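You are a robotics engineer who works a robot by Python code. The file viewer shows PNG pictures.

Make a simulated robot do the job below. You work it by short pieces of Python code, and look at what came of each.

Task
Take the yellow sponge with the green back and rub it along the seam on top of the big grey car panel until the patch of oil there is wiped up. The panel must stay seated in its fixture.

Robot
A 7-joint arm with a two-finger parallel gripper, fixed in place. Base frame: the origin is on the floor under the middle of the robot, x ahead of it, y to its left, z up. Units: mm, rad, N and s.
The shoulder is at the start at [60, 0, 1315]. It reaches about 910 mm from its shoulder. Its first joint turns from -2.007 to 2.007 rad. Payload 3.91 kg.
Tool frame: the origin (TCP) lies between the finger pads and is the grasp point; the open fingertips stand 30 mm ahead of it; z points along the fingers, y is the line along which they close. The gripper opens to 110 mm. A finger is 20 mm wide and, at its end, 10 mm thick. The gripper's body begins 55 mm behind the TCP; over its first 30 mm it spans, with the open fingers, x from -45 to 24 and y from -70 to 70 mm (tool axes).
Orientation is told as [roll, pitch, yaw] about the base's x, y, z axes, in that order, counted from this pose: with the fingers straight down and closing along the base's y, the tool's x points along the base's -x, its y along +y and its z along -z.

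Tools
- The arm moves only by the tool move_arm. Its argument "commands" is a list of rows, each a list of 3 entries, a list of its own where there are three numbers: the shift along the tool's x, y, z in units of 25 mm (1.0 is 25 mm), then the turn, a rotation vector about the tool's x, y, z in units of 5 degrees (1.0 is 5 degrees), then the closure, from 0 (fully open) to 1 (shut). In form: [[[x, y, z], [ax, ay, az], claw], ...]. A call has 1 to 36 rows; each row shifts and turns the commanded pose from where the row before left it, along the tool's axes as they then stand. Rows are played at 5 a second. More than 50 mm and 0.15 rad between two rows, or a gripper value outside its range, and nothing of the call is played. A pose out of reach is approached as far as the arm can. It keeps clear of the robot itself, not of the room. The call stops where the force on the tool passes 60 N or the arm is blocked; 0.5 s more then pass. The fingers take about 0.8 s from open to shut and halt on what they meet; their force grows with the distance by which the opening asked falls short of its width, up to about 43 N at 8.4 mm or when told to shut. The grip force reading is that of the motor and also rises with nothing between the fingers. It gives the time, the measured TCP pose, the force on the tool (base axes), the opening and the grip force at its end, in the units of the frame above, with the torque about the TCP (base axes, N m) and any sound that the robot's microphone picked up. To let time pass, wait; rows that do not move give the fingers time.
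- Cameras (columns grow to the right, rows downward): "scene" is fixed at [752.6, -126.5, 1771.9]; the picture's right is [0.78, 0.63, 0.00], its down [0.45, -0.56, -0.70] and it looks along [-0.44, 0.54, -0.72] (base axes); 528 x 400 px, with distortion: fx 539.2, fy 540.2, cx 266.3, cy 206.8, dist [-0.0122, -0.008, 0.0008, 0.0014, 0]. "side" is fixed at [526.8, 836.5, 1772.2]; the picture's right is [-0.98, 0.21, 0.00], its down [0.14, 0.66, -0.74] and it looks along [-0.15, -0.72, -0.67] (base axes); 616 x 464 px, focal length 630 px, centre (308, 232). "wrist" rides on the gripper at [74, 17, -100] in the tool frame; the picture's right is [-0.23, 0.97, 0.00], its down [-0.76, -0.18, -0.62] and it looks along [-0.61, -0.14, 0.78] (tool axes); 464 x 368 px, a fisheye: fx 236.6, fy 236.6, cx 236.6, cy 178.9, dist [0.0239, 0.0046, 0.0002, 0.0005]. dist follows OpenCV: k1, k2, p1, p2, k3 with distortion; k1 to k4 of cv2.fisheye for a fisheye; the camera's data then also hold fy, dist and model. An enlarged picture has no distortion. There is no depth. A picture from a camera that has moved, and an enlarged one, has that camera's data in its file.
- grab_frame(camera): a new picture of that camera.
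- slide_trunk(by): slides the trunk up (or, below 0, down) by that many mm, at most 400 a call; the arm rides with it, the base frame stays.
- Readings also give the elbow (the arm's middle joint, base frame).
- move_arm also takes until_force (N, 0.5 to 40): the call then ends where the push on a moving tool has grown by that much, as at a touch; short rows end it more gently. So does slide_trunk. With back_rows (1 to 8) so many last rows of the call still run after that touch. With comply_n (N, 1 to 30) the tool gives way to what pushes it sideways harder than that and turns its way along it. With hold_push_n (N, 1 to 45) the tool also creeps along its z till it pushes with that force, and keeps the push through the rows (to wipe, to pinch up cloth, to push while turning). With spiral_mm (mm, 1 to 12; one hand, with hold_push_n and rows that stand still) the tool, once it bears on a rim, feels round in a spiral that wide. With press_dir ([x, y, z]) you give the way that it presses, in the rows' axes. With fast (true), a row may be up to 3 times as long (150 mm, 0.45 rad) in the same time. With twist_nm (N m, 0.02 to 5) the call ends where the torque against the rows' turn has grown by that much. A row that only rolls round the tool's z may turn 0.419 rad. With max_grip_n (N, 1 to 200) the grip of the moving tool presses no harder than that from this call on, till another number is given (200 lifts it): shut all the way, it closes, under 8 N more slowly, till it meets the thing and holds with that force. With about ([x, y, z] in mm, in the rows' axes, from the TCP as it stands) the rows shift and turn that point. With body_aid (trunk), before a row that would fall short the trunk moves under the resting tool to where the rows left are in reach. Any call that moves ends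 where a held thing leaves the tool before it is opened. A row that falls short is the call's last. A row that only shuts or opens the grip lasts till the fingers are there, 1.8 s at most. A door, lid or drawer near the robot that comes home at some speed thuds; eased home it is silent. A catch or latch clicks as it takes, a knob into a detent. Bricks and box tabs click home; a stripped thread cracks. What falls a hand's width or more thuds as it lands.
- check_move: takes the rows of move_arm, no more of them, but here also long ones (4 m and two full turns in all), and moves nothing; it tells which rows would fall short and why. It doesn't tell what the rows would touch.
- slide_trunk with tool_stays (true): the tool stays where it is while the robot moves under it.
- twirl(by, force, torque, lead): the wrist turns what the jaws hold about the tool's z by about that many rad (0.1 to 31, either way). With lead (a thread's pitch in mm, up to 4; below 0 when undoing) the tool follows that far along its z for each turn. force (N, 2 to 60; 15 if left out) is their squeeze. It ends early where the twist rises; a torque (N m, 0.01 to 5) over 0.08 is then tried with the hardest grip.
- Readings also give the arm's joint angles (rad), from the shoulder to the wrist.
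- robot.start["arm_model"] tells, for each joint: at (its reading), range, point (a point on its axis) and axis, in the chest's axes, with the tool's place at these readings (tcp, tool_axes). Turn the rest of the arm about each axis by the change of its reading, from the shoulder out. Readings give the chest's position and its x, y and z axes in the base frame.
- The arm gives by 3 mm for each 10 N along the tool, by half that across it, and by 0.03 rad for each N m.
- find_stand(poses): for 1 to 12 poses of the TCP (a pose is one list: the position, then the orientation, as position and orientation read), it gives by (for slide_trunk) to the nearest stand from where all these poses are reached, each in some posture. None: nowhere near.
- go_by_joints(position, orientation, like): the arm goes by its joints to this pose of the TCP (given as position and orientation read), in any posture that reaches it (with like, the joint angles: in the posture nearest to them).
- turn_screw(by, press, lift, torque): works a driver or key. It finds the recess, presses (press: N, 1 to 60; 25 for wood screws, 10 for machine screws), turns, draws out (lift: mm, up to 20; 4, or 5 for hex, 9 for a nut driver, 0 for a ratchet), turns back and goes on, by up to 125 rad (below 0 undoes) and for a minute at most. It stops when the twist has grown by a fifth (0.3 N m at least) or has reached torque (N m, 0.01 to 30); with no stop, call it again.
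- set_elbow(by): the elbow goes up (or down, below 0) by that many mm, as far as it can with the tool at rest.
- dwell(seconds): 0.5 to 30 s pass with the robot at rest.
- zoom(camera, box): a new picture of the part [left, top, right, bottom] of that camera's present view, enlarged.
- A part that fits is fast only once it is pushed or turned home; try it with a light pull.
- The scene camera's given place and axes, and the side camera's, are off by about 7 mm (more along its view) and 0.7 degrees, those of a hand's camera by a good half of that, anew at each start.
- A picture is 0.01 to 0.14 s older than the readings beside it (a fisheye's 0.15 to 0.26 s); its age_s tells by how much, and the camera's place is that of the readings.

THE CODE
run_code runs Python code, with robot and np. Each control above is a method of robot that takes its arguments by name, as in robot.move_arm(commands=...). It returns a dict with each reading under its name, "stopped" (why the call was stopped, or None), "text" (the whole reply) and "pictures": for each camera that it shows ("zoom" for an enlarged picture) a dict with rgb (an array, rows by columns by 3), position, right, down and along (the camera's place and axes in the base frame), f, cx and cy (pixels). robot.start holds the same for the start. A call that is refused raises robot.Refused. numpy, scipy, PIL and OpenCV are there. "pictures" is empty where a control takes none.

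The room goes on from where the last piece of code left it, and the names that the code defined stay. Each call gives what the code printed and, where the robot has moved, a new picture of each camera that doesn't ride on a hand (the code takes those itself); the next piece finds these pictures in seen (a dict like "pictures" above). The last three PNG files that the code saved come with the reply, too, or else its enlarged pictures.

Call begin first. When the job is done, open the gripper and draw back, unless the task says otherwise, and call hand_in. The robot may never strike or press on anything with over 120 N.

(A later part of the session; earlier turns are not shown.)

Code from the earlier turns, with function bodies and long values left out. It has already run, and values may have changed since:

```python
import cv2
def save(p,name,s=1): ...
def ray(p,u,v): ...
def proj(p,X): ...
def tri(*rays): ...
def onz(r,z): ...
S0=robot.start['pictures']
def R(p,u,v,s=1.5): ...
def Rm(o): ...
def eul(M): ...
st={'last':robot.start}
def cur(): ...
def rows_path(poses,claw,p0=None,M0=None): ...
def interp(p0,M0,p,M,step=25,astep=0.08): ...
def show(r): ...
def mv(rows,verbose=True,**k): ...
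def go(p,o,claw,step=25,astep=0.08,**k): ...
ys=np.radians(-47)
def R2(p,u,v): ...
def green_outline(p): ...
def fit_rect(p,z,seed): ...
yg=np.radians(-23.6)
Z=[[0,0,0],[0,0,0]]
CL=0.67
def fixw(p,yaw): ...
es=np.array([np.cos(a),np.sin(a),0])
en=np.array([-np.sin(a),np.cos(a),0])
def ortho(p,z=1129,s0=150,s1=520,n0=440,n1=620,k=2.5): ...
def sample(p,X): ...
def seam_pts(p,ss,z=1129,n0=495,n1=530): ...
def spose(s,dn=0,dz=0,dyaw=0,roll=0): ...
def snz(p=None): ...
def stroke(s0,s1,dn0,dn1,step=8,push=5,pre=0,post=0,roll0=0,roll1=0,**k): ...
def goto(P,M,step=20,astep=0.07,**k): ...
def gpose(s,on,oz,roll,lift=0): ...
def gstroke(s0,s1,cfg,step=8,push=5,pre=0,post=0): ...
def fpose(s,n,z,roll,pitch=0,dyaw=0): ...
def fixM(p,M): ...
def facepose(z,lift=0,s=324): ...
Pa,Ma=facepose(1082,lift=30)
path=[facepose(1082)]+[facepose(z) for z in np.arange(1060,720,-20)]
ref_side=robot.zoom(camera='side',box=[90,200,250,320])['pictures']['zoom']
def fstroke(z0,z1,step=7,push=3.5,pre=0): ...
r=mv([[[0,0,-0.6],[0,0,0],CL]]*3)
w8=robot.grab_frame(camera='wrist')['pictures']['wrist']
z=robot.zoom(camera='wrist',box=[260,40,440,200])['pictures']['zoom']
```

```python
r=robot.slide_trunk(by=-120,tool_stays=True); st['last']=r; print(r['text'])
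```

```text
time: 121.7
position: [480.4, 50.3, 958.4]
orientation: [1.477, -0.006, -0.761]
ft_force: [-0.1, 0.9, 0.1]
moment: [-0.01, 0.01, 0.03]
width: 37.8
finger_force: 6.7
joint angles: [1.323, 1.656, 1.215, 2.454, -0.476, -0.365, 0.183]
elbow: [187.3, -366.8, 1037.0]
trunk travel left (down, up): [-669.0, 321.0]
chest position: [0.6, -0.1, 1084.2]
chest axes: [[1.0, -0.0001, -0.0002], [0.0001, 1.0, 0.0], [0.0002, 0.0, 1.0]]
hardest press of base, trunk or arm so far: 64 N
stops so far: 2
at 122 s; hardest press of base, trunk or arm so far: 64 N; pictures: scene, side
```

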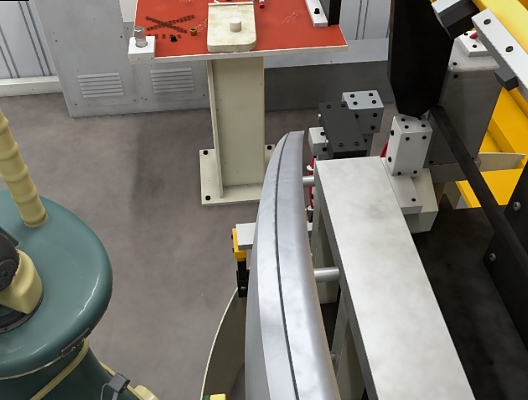

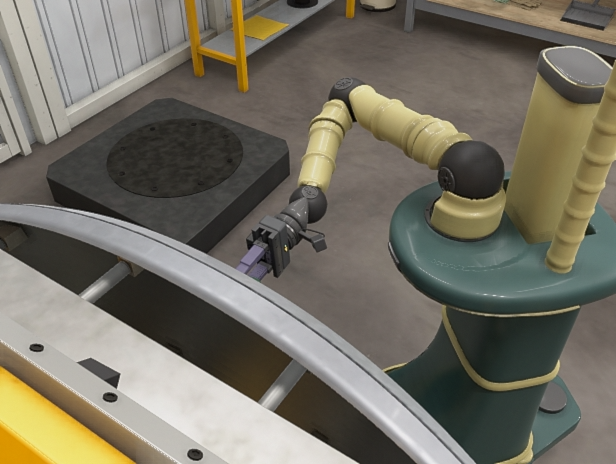

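```python
r=robot.slide_trunk(by=-115,until_force=5); st['last']=r; show(r)
assert r['stopped'] is None
r=goto(*facepose(842,lift=15,s=328),step=10,until_force=4); print(r['joint angles'])
assert r['stopped'] is None
r=mv([[[0,0,0.16],[0,0,0],CL]]*7,until_force=2.5); print(snz(),r['joint angles'])
assert r['joint angles'][1]<1.75 and 'blocked' not in str(r['stopped'])
r=fstroke(842,810,pre=4); print(r['joint angles'])
if r['stopped'] is None and r['joint angles'][1]<1.78:
    r=fstroke(810,782,pre=1); print(r['joint angles'])
r=mv([[[0,0,-0.6],[0,0,0],CL]]*3); print(r['joint angles'])
robot.dwell(seconds=0.5)
w8=robot.grab_frame(camera='wrist')['pictures']['wrist']; save(w8,'w8.png',2)
z=robot.zoom(camera='wrist',box=[30,90,210,250])['pictures']['zoom']; save(z,'a.png',2)
```

```text
t 129.4 pos [481.8, 50.7, 842.7] ori [1.477, -0.006, -0.761] F [-0.1, -0.2, -0.6] M [0.02, 0.01, 0.01] w 37.8 ff 6.6 stop None
t 130.7 pos [499.5, 64.1, 844.5] ori [1.507, 0.001, -0.767] F [-0.7, -0.5, -0.3] M [0.0, 0.02, 0.01] w 37.8 ff 7.0 stop None
[1.26, 1.689, 1.232, 2.412, -0.489, -0.394, 0.192]
t 132.2 pos [506.3, 71.8, 844.1] ori [1.509, -0.002, -0.767] F [-1.2, -1.4, -0.5] M [0.01, 0.0, 0.0] w 38.1 ff 7.3 stop stopped in row 5: the force on the tool changed by as much as was asked; the commanded pose now lies on the row's line, as far along as the tool got
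[326.8 393.3 844.1] [1.229, 1.689, 1.236, 2.396, -0.482, -0.412, 0.192]
t 134.4 pos [506.1, 72.3, 811.9] ori [1.519, -0.004, -0.766] F [-0.6, -0.9, 1.3] M [0.03, 0.0, 0.01] w 38.1 ff 7.7 stop None
  snz [326.4 393.5 811.9] plan [322.7 396.2 812.3] F s,n,z [ 0.2 -1.1  1.3]
[1.246, 1.789, 1.187, 2.354, -0.56, -0.372, 0.161]
t 135.8 pos [475.2, 39.9, 813.7] ori [1.517, -0.005, -0.769] F [-0.5, 0.6, 0.1] M [0.01, 0.0, 0.01] w 37.9 ff 7.2 stop None
[1.396, 1.787, 1.161, 2.416, -0.595, -0.286, 0.162]
at 136 s; hardest press of base, trunk or arm so far: 64 N; pictures: scene, side, w8.png, a.png
```

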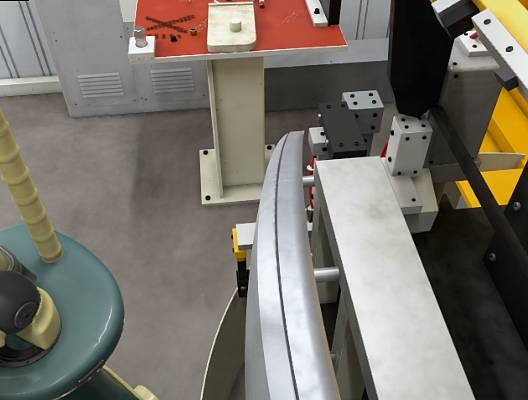

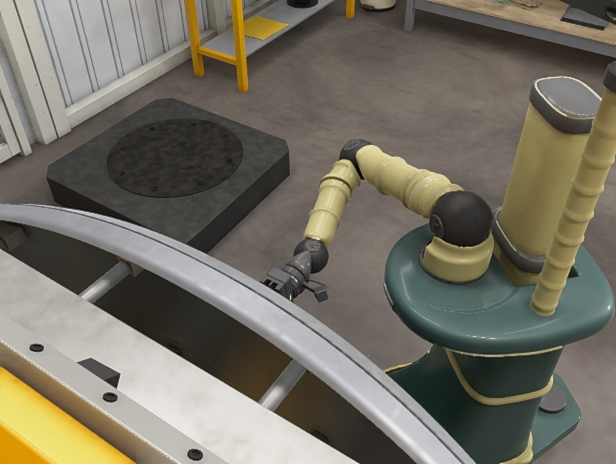

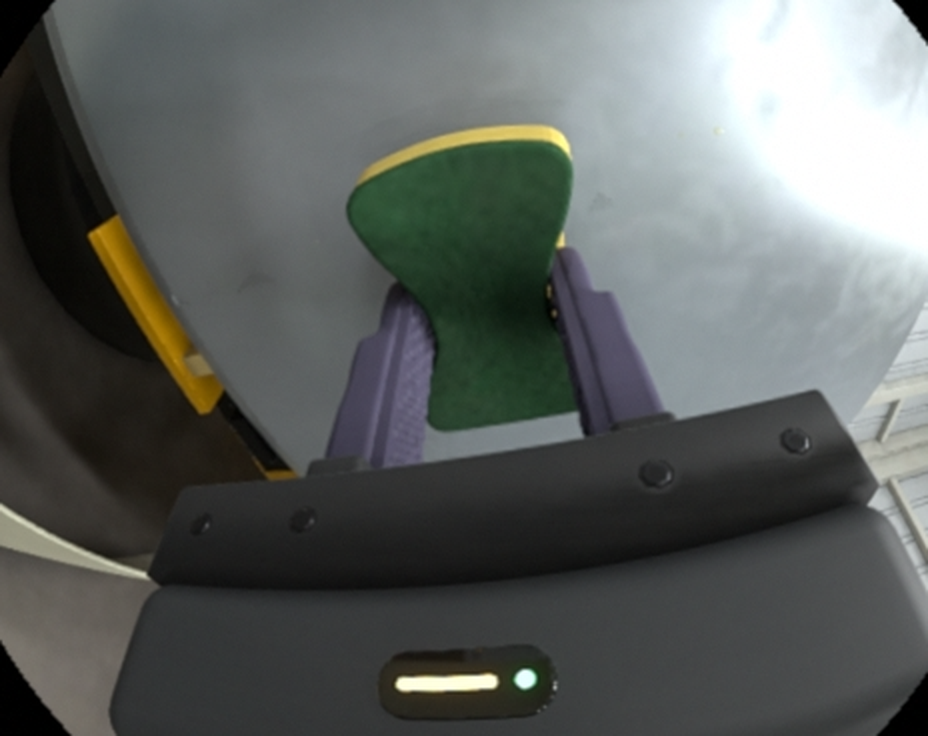

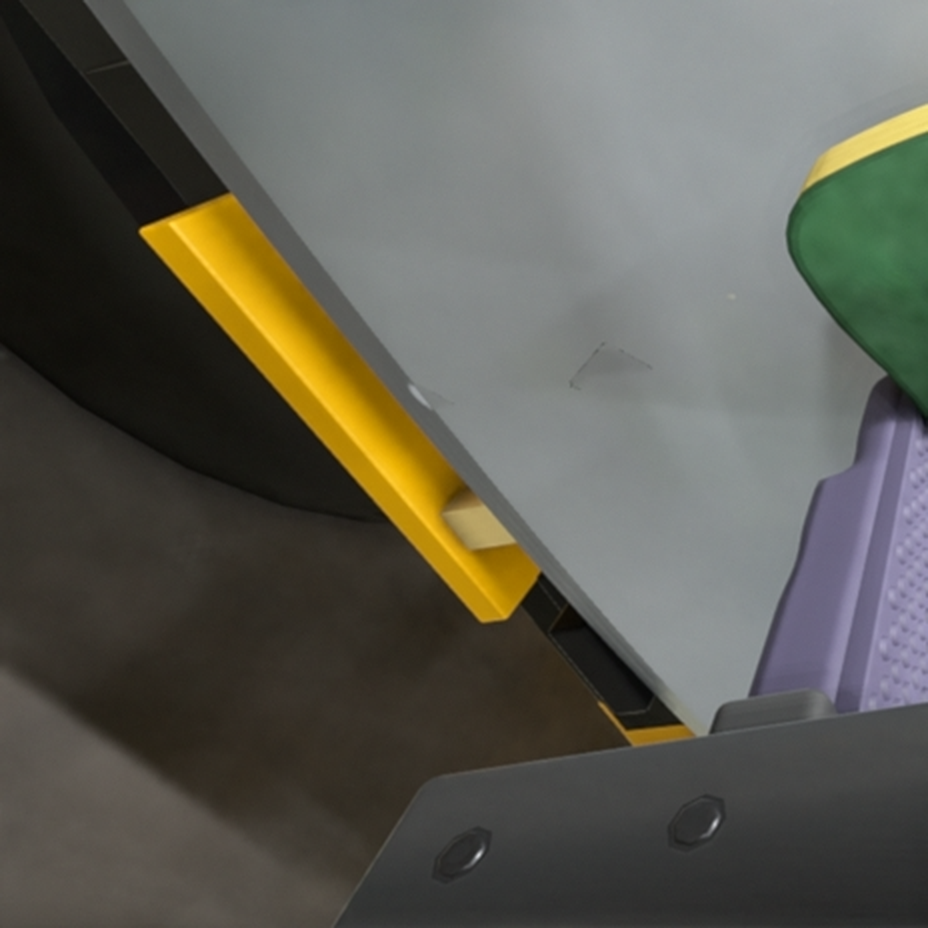

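```python
r=robot.slide_trunk(by=345); st['last']=r; show(r); print(r['joint angles'],r['chest position'])
assert r['stopped'] is None
Pb,Mb=fpose(380,400,1215,np.radians(50))
Pc,Mc=spose(480,dn=-3,dz=40)
p0,M0=cur()
path=interp(p0,M0,Pb,Mb,15,0.06)+interp(Pb,Mb,Pc,Mc,15,0.06)
rows=rows_path(path,CL); print(len(rows),robot.check_move(commands=rows)['text'])
r=mv(rows); print(r['joint angles'],r['elbow'],snz())
z=robot.zoom(camera='side',box=[40,180,230,320])['pictures']['zoom']; save(z,'a.png',1.5)
```

```text
t 141.1 pos [475.7, 40.3, 1157.6] ori [1.516, -0.003, -0.765] F [-1.0, 0.8, 0.4] M [-0.02, 0.01, 0.01] w 37.9 ff 7.1 stop None
[1.395, 1.785, 1.168, 2.417, -0.574, -0.284, 0.148] [-0.6, -1.1, 1313.0]
26 every row is in reach
t 146.8 pos [712.5, 64.3, 1205.0] ori [0.004, 0.074, -0.674] F [-0.4, -0.5, 0.5] M [-0.03, -0.04, 0.01] w 37.9 ff 7.0 stop None
[0.019, 1.079, 0.279, 0.808, -0.194, 1.326, 0.848] [419.6, 2.3, 1464.1] [ 484.6  526.2 1205. ]
at 147 s; hardest press of base, trunk or arm so far: 64 N; pictures: scene, side, a.png
```

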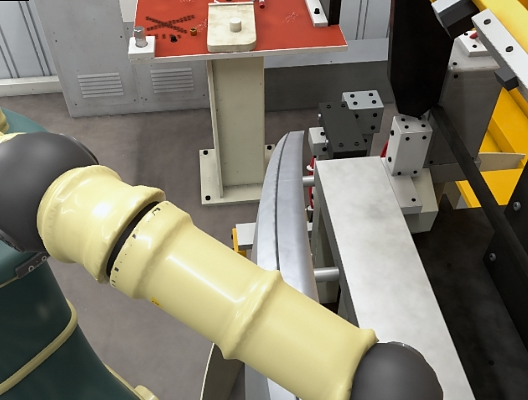

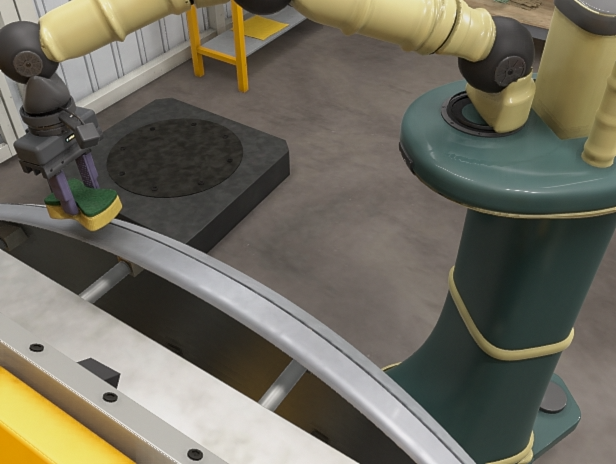

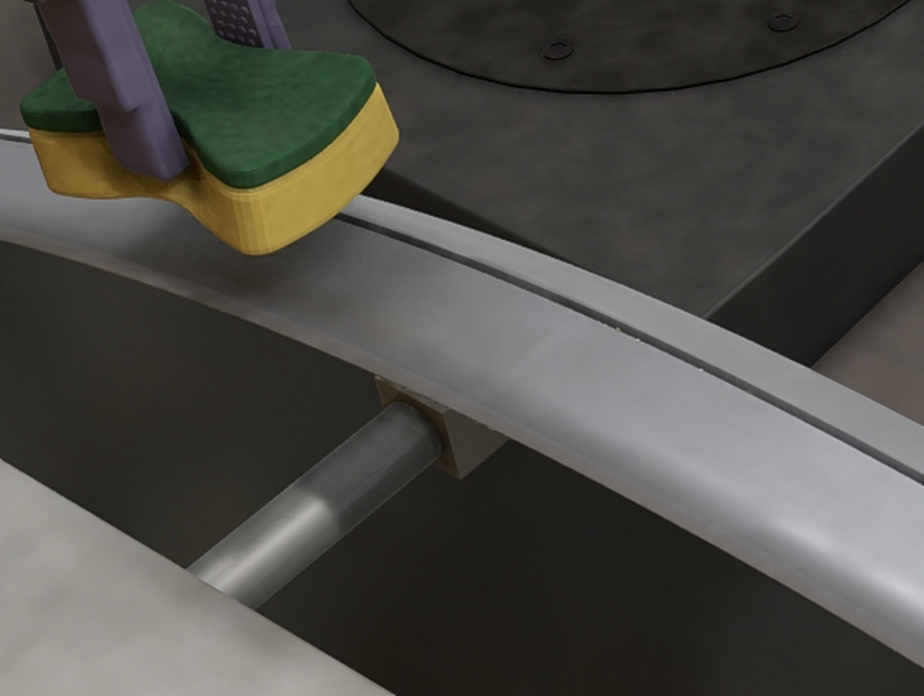

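```python
r=goto(*spose(490,dn=-10,dz=18),step=12)
r=mv([[[0,0,0.16],[0,0,0],CL]]*7,until_force=3); print(snz())
r=stroke(490,260,-10,-10,step=8,push=7,pre=5)
if r['stopped'] is None and abs(snz()[0]-260)<12:
    r=stroke(260,470,-10,2,step=8,push=7,pre=2)
print(r['text'])
r=mv([[[0,0,-0.6],[0,0,0],CL]]*3)
z=robot.zoom(camera='side',box=[90,200,230,305])['pictures']['zoom']; save(z,'a.png',1.5)
```

```text
t 147.9 pos [717.4, 52.5, 1179.8] ori [-0.001, 0.076, -0.674] F [0.0, 0.5, 0.1] M [-0.01, -0.03, -0.01] w 37.9 ff 7.1 stop None
t 149.3 pos [716.9, 51.0, 1171.0] ori [-0.003, 0.083, -0.669] F [0.1, -0.2, 1.6] M [0.01, 0.01, 0.01] w 37.8 ff 7.4 stop stopped in row 5: the force on the tool changed by as much as was asked; the commanded pose now lies on the row's line, as far along as the tool got
[ 496.8  519.3 1171. ]
t 156.5 pos [542.3, 210.0, 1170.2] ori [0.001, -0.017, -0.809] F [2.3, -3.3, 6.1] M [-0.04, -0.05, 0.0] w 38.2 ff 8.6 stop None
  snz [ 260.7  519.8 1170.2] plan [ 259.3  520.1 1169.7] F s,n,z 3.9205285162253922 -0.8996978123033976 6.1
t 162.7 pos [704.9, 76.5, 1164.1] ori [0.004, 0.072, -0.682] F [-1.7, 1.1, 6.1] M [0.07, 0.07, 0.01] w 38.1 ff 8.4 stop None
  snz [ 470.8  530.2 1164.1] plan [ 473.   531.  1163.9] F s,n,z -1.9982604619427642 -0.32703994593365815 6.1
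time: 162.7
position: [704.9, 76.5, 1164.1]
orientation: [0.004, 0.072, -0.682]
ft_force: [-1.7, 1.1, 6.1]
moment: [0.07, 0.07, 0.01]
width: 38.1
finger_force: 8.4
joint angles: [-0.012, 1.089, 0.222, 0.913, -0.152, 1.203, 0.862]
elbow: [419.4, 13.9, 1458.8]
joints allow a turn about the tool's z of: [2.443, -4.189]
trunk travel left (down, up): [-897.0, 93.0]
chest position: [0.6, 1.1, 1312.1]
chest axes: [[1.0, -0.0001, 0.0004], [0.0001, 1.0, 0.0], [-0.0004, 0.0, 1.0]]
hardest press of base, trunk or arm so far: 64 N
stops so far: 2
t 163.7 pos [709.9, 72.6, 1205.2] ori [0.002, 0.069, -0.684] F [0.4, 0.2, 0.1] M [0.0, 0.01, -0.01] w 37.8 ff 6.7 stop None
at 164 s; hardest press of base, trunk or arm so far: 64 N; pictures: scene, side, a.png
```

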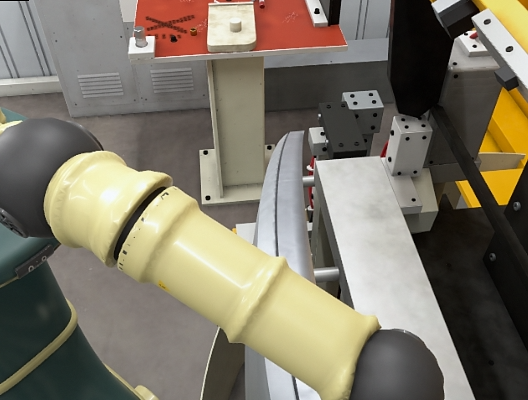

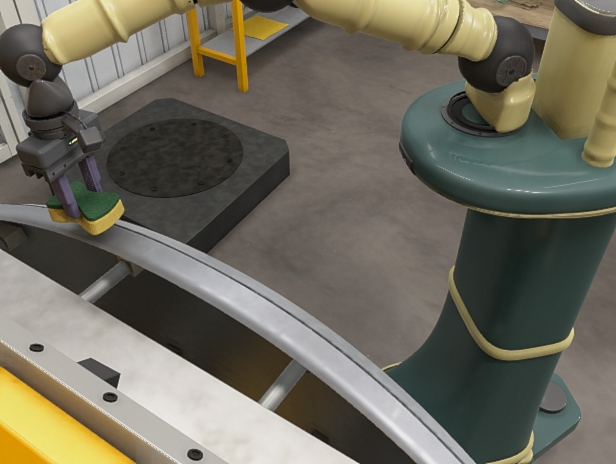

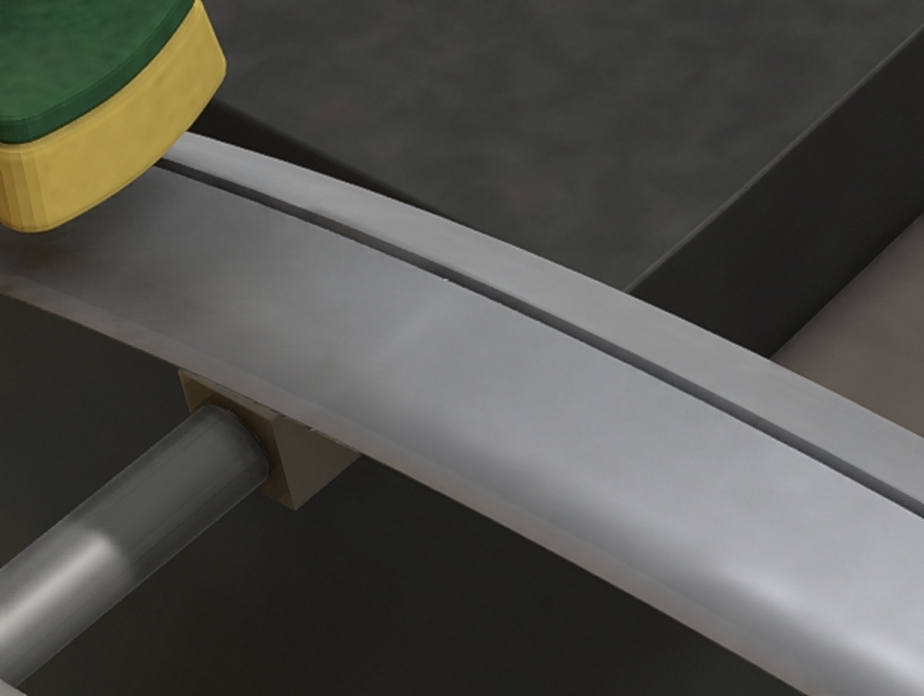

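```python
p0,M0=cur()
Mg=Rm([0,0,yg])
Pd=np.array([572,385,1205.]); Pe=np.array([589,412,1145.])
path=interp(p0,M0,Pd,Mg,25,0.06)+interp(Pd,Mg,Pe,Mg,15,0.06)
rows=rows_path(path,CL); print(len(rows),robot.check_move(commands=rows)['text'])
r=mv(rows); assert r['stopped'] is None
r=mv([[[0,0,0.16],[0,0,0],CL]]*7,until_force=2.5)
z=robot.zoom(camera='scene',box=[345,215,455,305])['pictures']['zoom']; save(z,'a.png',1.5)
```

```text
19 every row is in reach
t 167.9 pos [587.5, 410.6, 1145.9] ori [-0.003, 0.009, -0.415] F [-0.1, 0.1, -0.5] M [0.0, -0.02, 0.01] w 37.8 ff 7.2 stop None
t 170.0 pos [587.9, 412.1, 1123.5] ori [-0.003, 0.009, -0.415] F [0.0, 0.0, 1.1] M [0.02, 0.02, 0.02] w 37.9 ff 7.5 stop stopped in row 7: the force on the tool changed by as much as was asked; the commanded pose now lies on the row's line, as far along as the tool got
at 170 s; hardest press of base, trunk or arm so far: 64 N; pictures: scene, side, a.png
```

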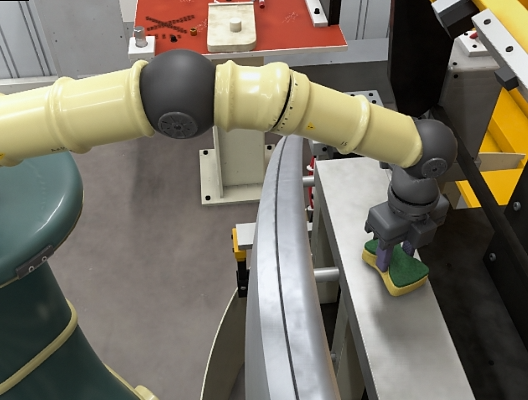

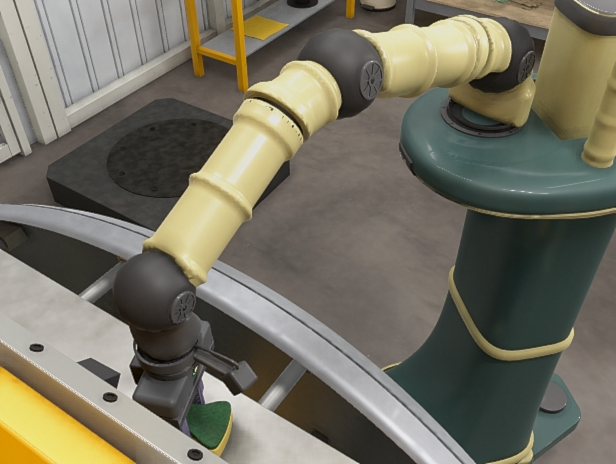

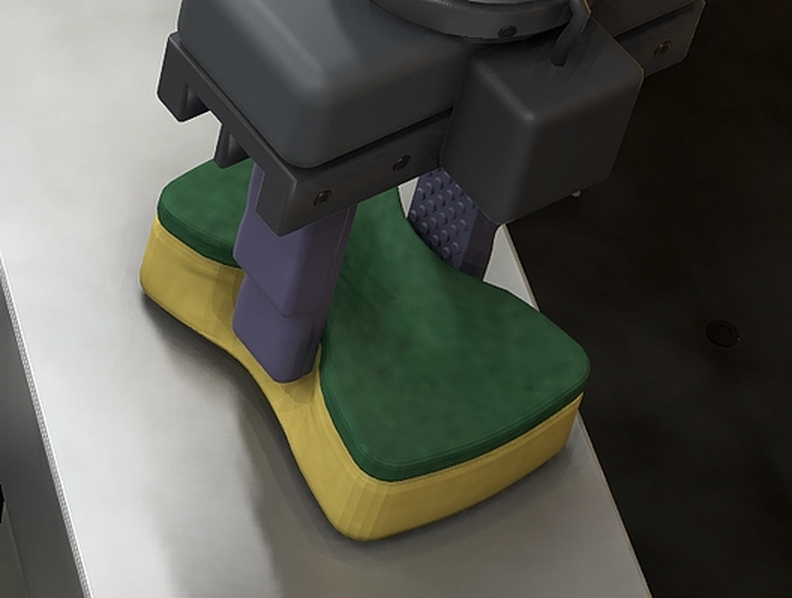

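```python
r=mv([[[0,0,0.08],[0,0,0],0.6]]+[Z+[c] for c in (0.53,0.46,0.39,0.3,0.15,0,0)])
r=mv([[[0,0,-0.7],[0,0,0],0]]*3)
CL=0
p0,M0=cur()
Pd=np.array([565,375,1215.]); Pf=np.array([615,140,1215.]); Mf=Rm([0,0,ys])
r=mv(rows_path(interp(p0,M0,Pd,M0,15,0.06)+interp(Pd,M0,Pf,Mf,25,0.06),0))
robot.dwell(seconds=0.5)
w9=robot.grab_frame(camera='wrist')['pictures']['wrist']; save(w9,'w9.png',2)
z=robot.zoom(camera='wrist',box=[140,10,340,200])['pictures']['zoom']; save(z,'a.png',2)
r=go([700,65,1215],[0,0,ys],0)
robot.dwell(seconds=0.5)
z=robot.zoom(camera='wrist',box=[140,10,340,220])['pictures']['zoom']; save(z,'b.png',2)
```

```text
t 171.8 pos [589.0, 413.0, 1119.8] ori [-0.002, 0.008, -0.415] F [0.1, -0.7, -0.1] M [0.03, 0.03, 0.0] w 109.8 ff 0.0 stop None
t 172.8 pos [587.2, 411.9, 1175.5] ori [-0.002, 0.006, -0.415] F [-0.3, 0.7, 0.9] M [0.01, -0.02, -0.01] w 109.8 ff 0.0 stop None
t 176.1 pos [617.0, 138.5, 1211.6] ori [0.006, 0.004, -0.817] F [0.1, 0.6, -0.1] M [0.01, 0.02, -0.01] w 109.8 ff 0.0 stop None
t 178.0 pos [698.2, 64.5, 1215.3] ori [-0.005, -0.004, -0.817] F [0.3, 0.5, -1.1] M [-0.02, 0.01, 0.01] w 109.8 ff 0.0 stop None
at 178 s; hardest press of base, trunk or arm so far: 64 N; pictures: scene, side, w9.png, a.png, b.png
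```

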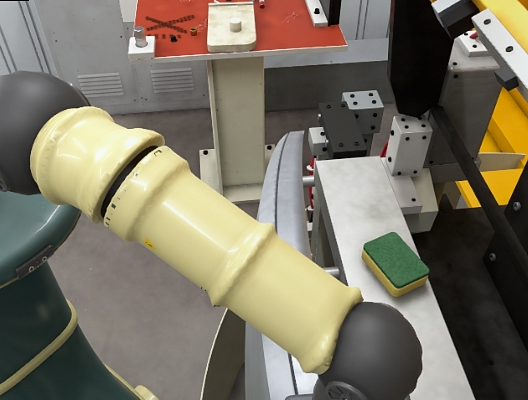

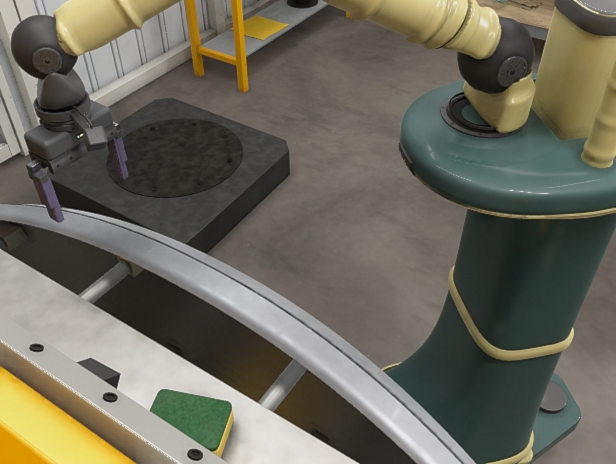

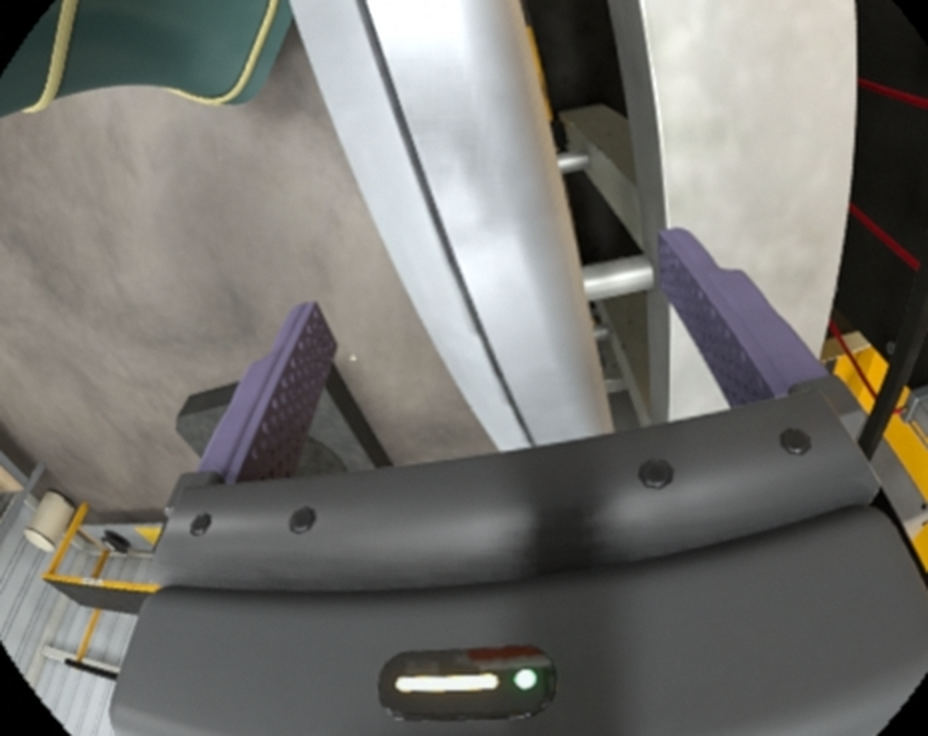

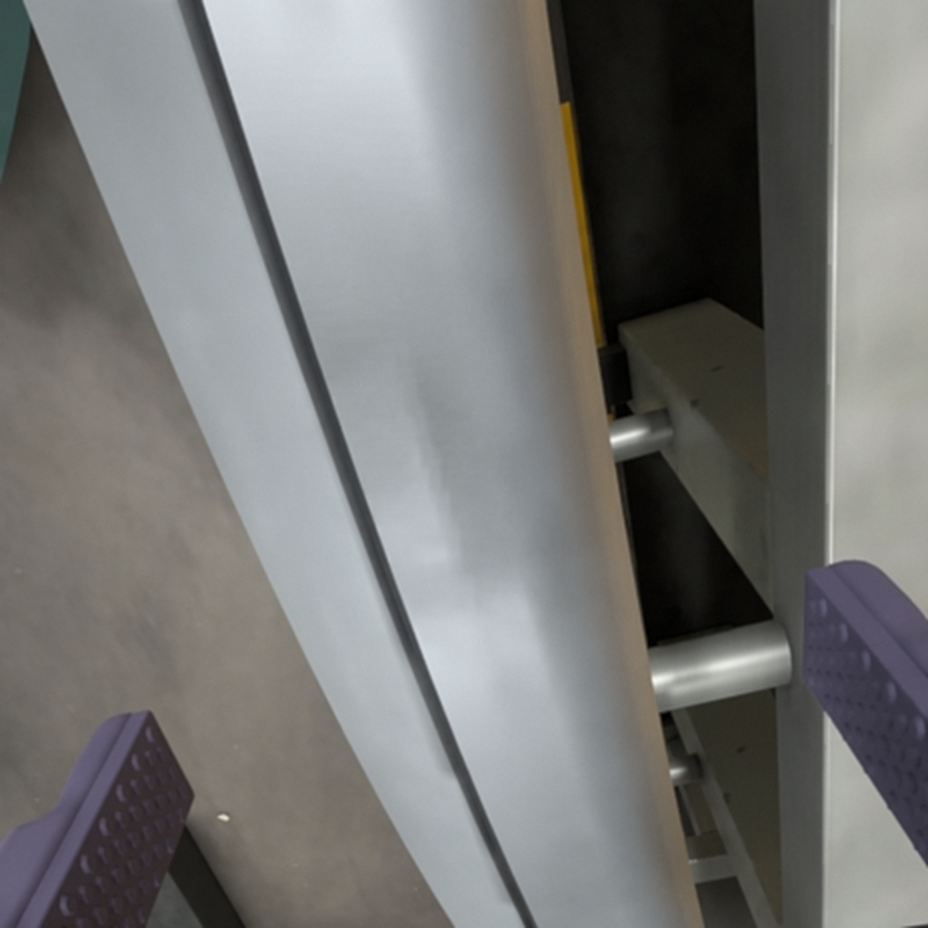

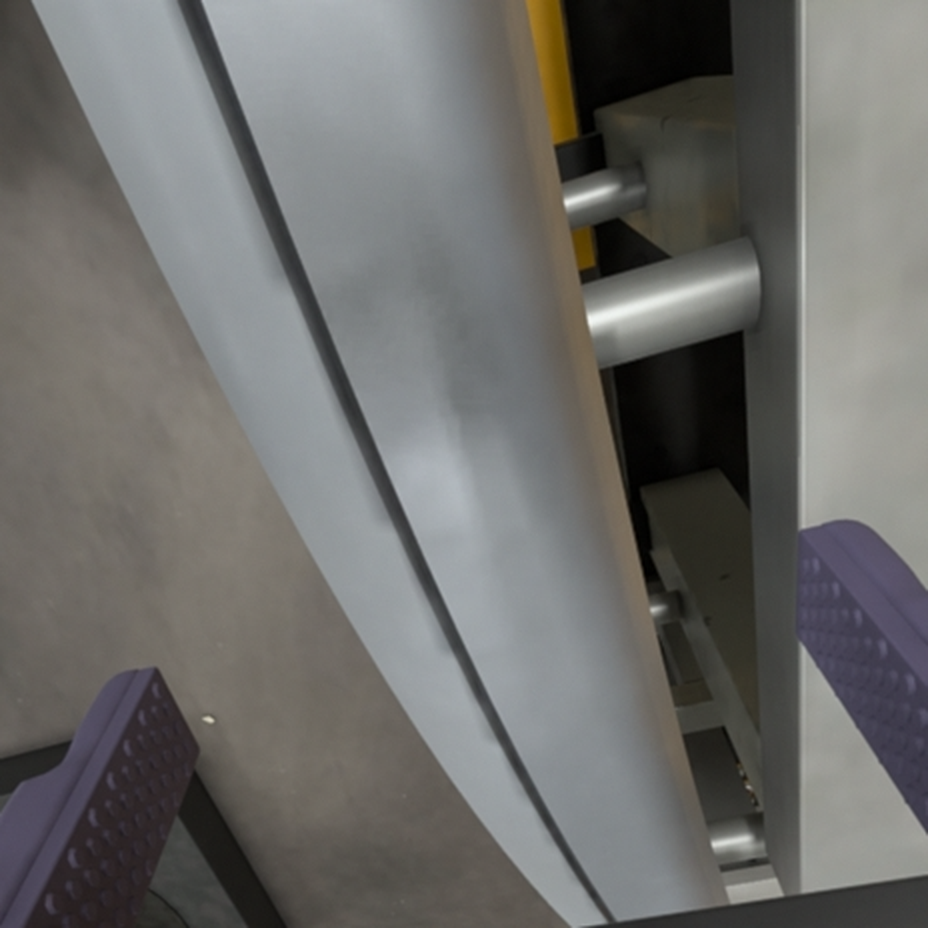

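```python
p0,M0=cur()
Pd=np.array([560,150,1310.]); Pf=np.array([300,380,1335.]); Mf=Rm([0,0,0])
rows=rows_path(interp(p0,M0,Pd,M0,25,0.06)+interp(Pd,M0,Pf,Mf,25,0.06),0)
print(robot.check_move(commands=rows)['text'])
r=mv(rows)
robot.dwell(seconds=3)
s1=robot.grab_frame(camera='scene')['pictures']['scene']; s2=robot.grab_frame(camera='side')['pictures']['side']
def shift(a_,b_,box):
    l,t,r_,b=box; A=cv2.cvtColor(a_['rgb'],cv2.COLOR_RGB2GRAY)[t:b,l:r_].astype(np.float32); B=cv2.cvtColor(b_['rgb'],cv2.COLOR_RGB2GRAY)[t:b,l:r_].astype(np.float32)
    return cv2.phaseCorrelate(A,B)
print(shift(S0['scene'],s1,(250,125,314,317)),shift(S0['side'],s2,(0,195,120,250)),shift(S0['side'],s2,(300,320,460,460)))
z=robot.zoom(camera='side',box=[110,215,220,298])['pictures']['zoom']; save(z,'a.png',1.5)
z=robot.zoom(camera='scene',box=[240,200,480,400])['pictures']['zoom']; save(z,'b.png',1.5)
```

```text
every row is in reach
t 183.3 pos [302.6, 383.1, 1336.5] ori [0.002, 0.0, -0.004] F [-0.7, -0.6, 0.0] M [0.02, 0.02, -0.05] w 109.8 ff 0.0 stop None
((-0.12350993014455725, 0.0022214840905974143), 1.0031236962725718) ((-0.004078879562385396, -0.09312916917541614), 1.0120665160814921) ((-0.005978487675946553, -0.1697635105151818), 1.02166627811061)
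at 186 s; hardest press of base, trunk or arm so far: 64 N; pictures: scene, side, a.png, b.png
```

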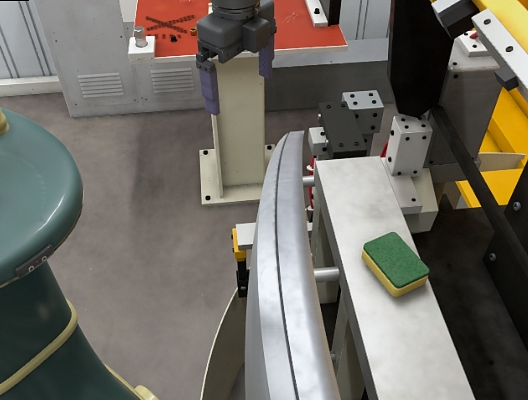

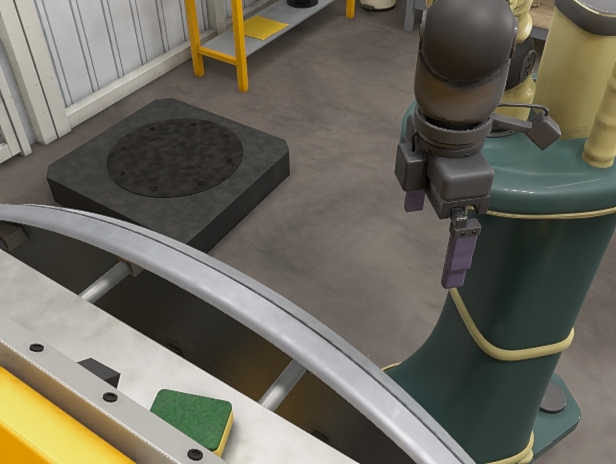

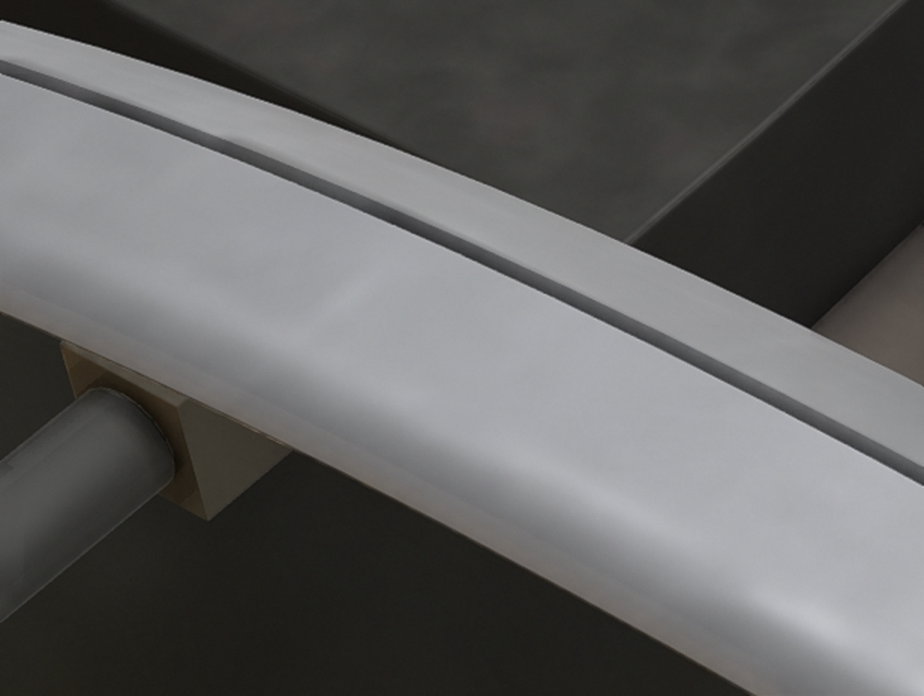

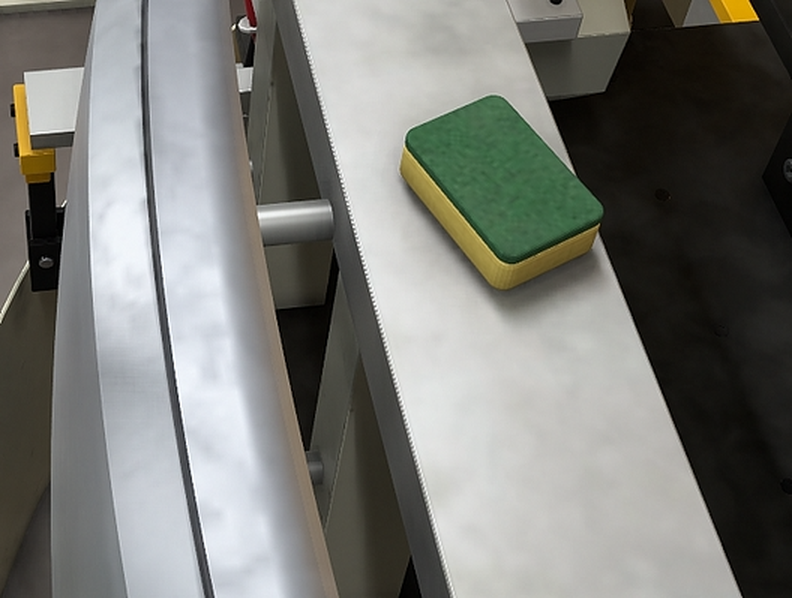

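Request:
hand_in()

```text
Handed in.
```

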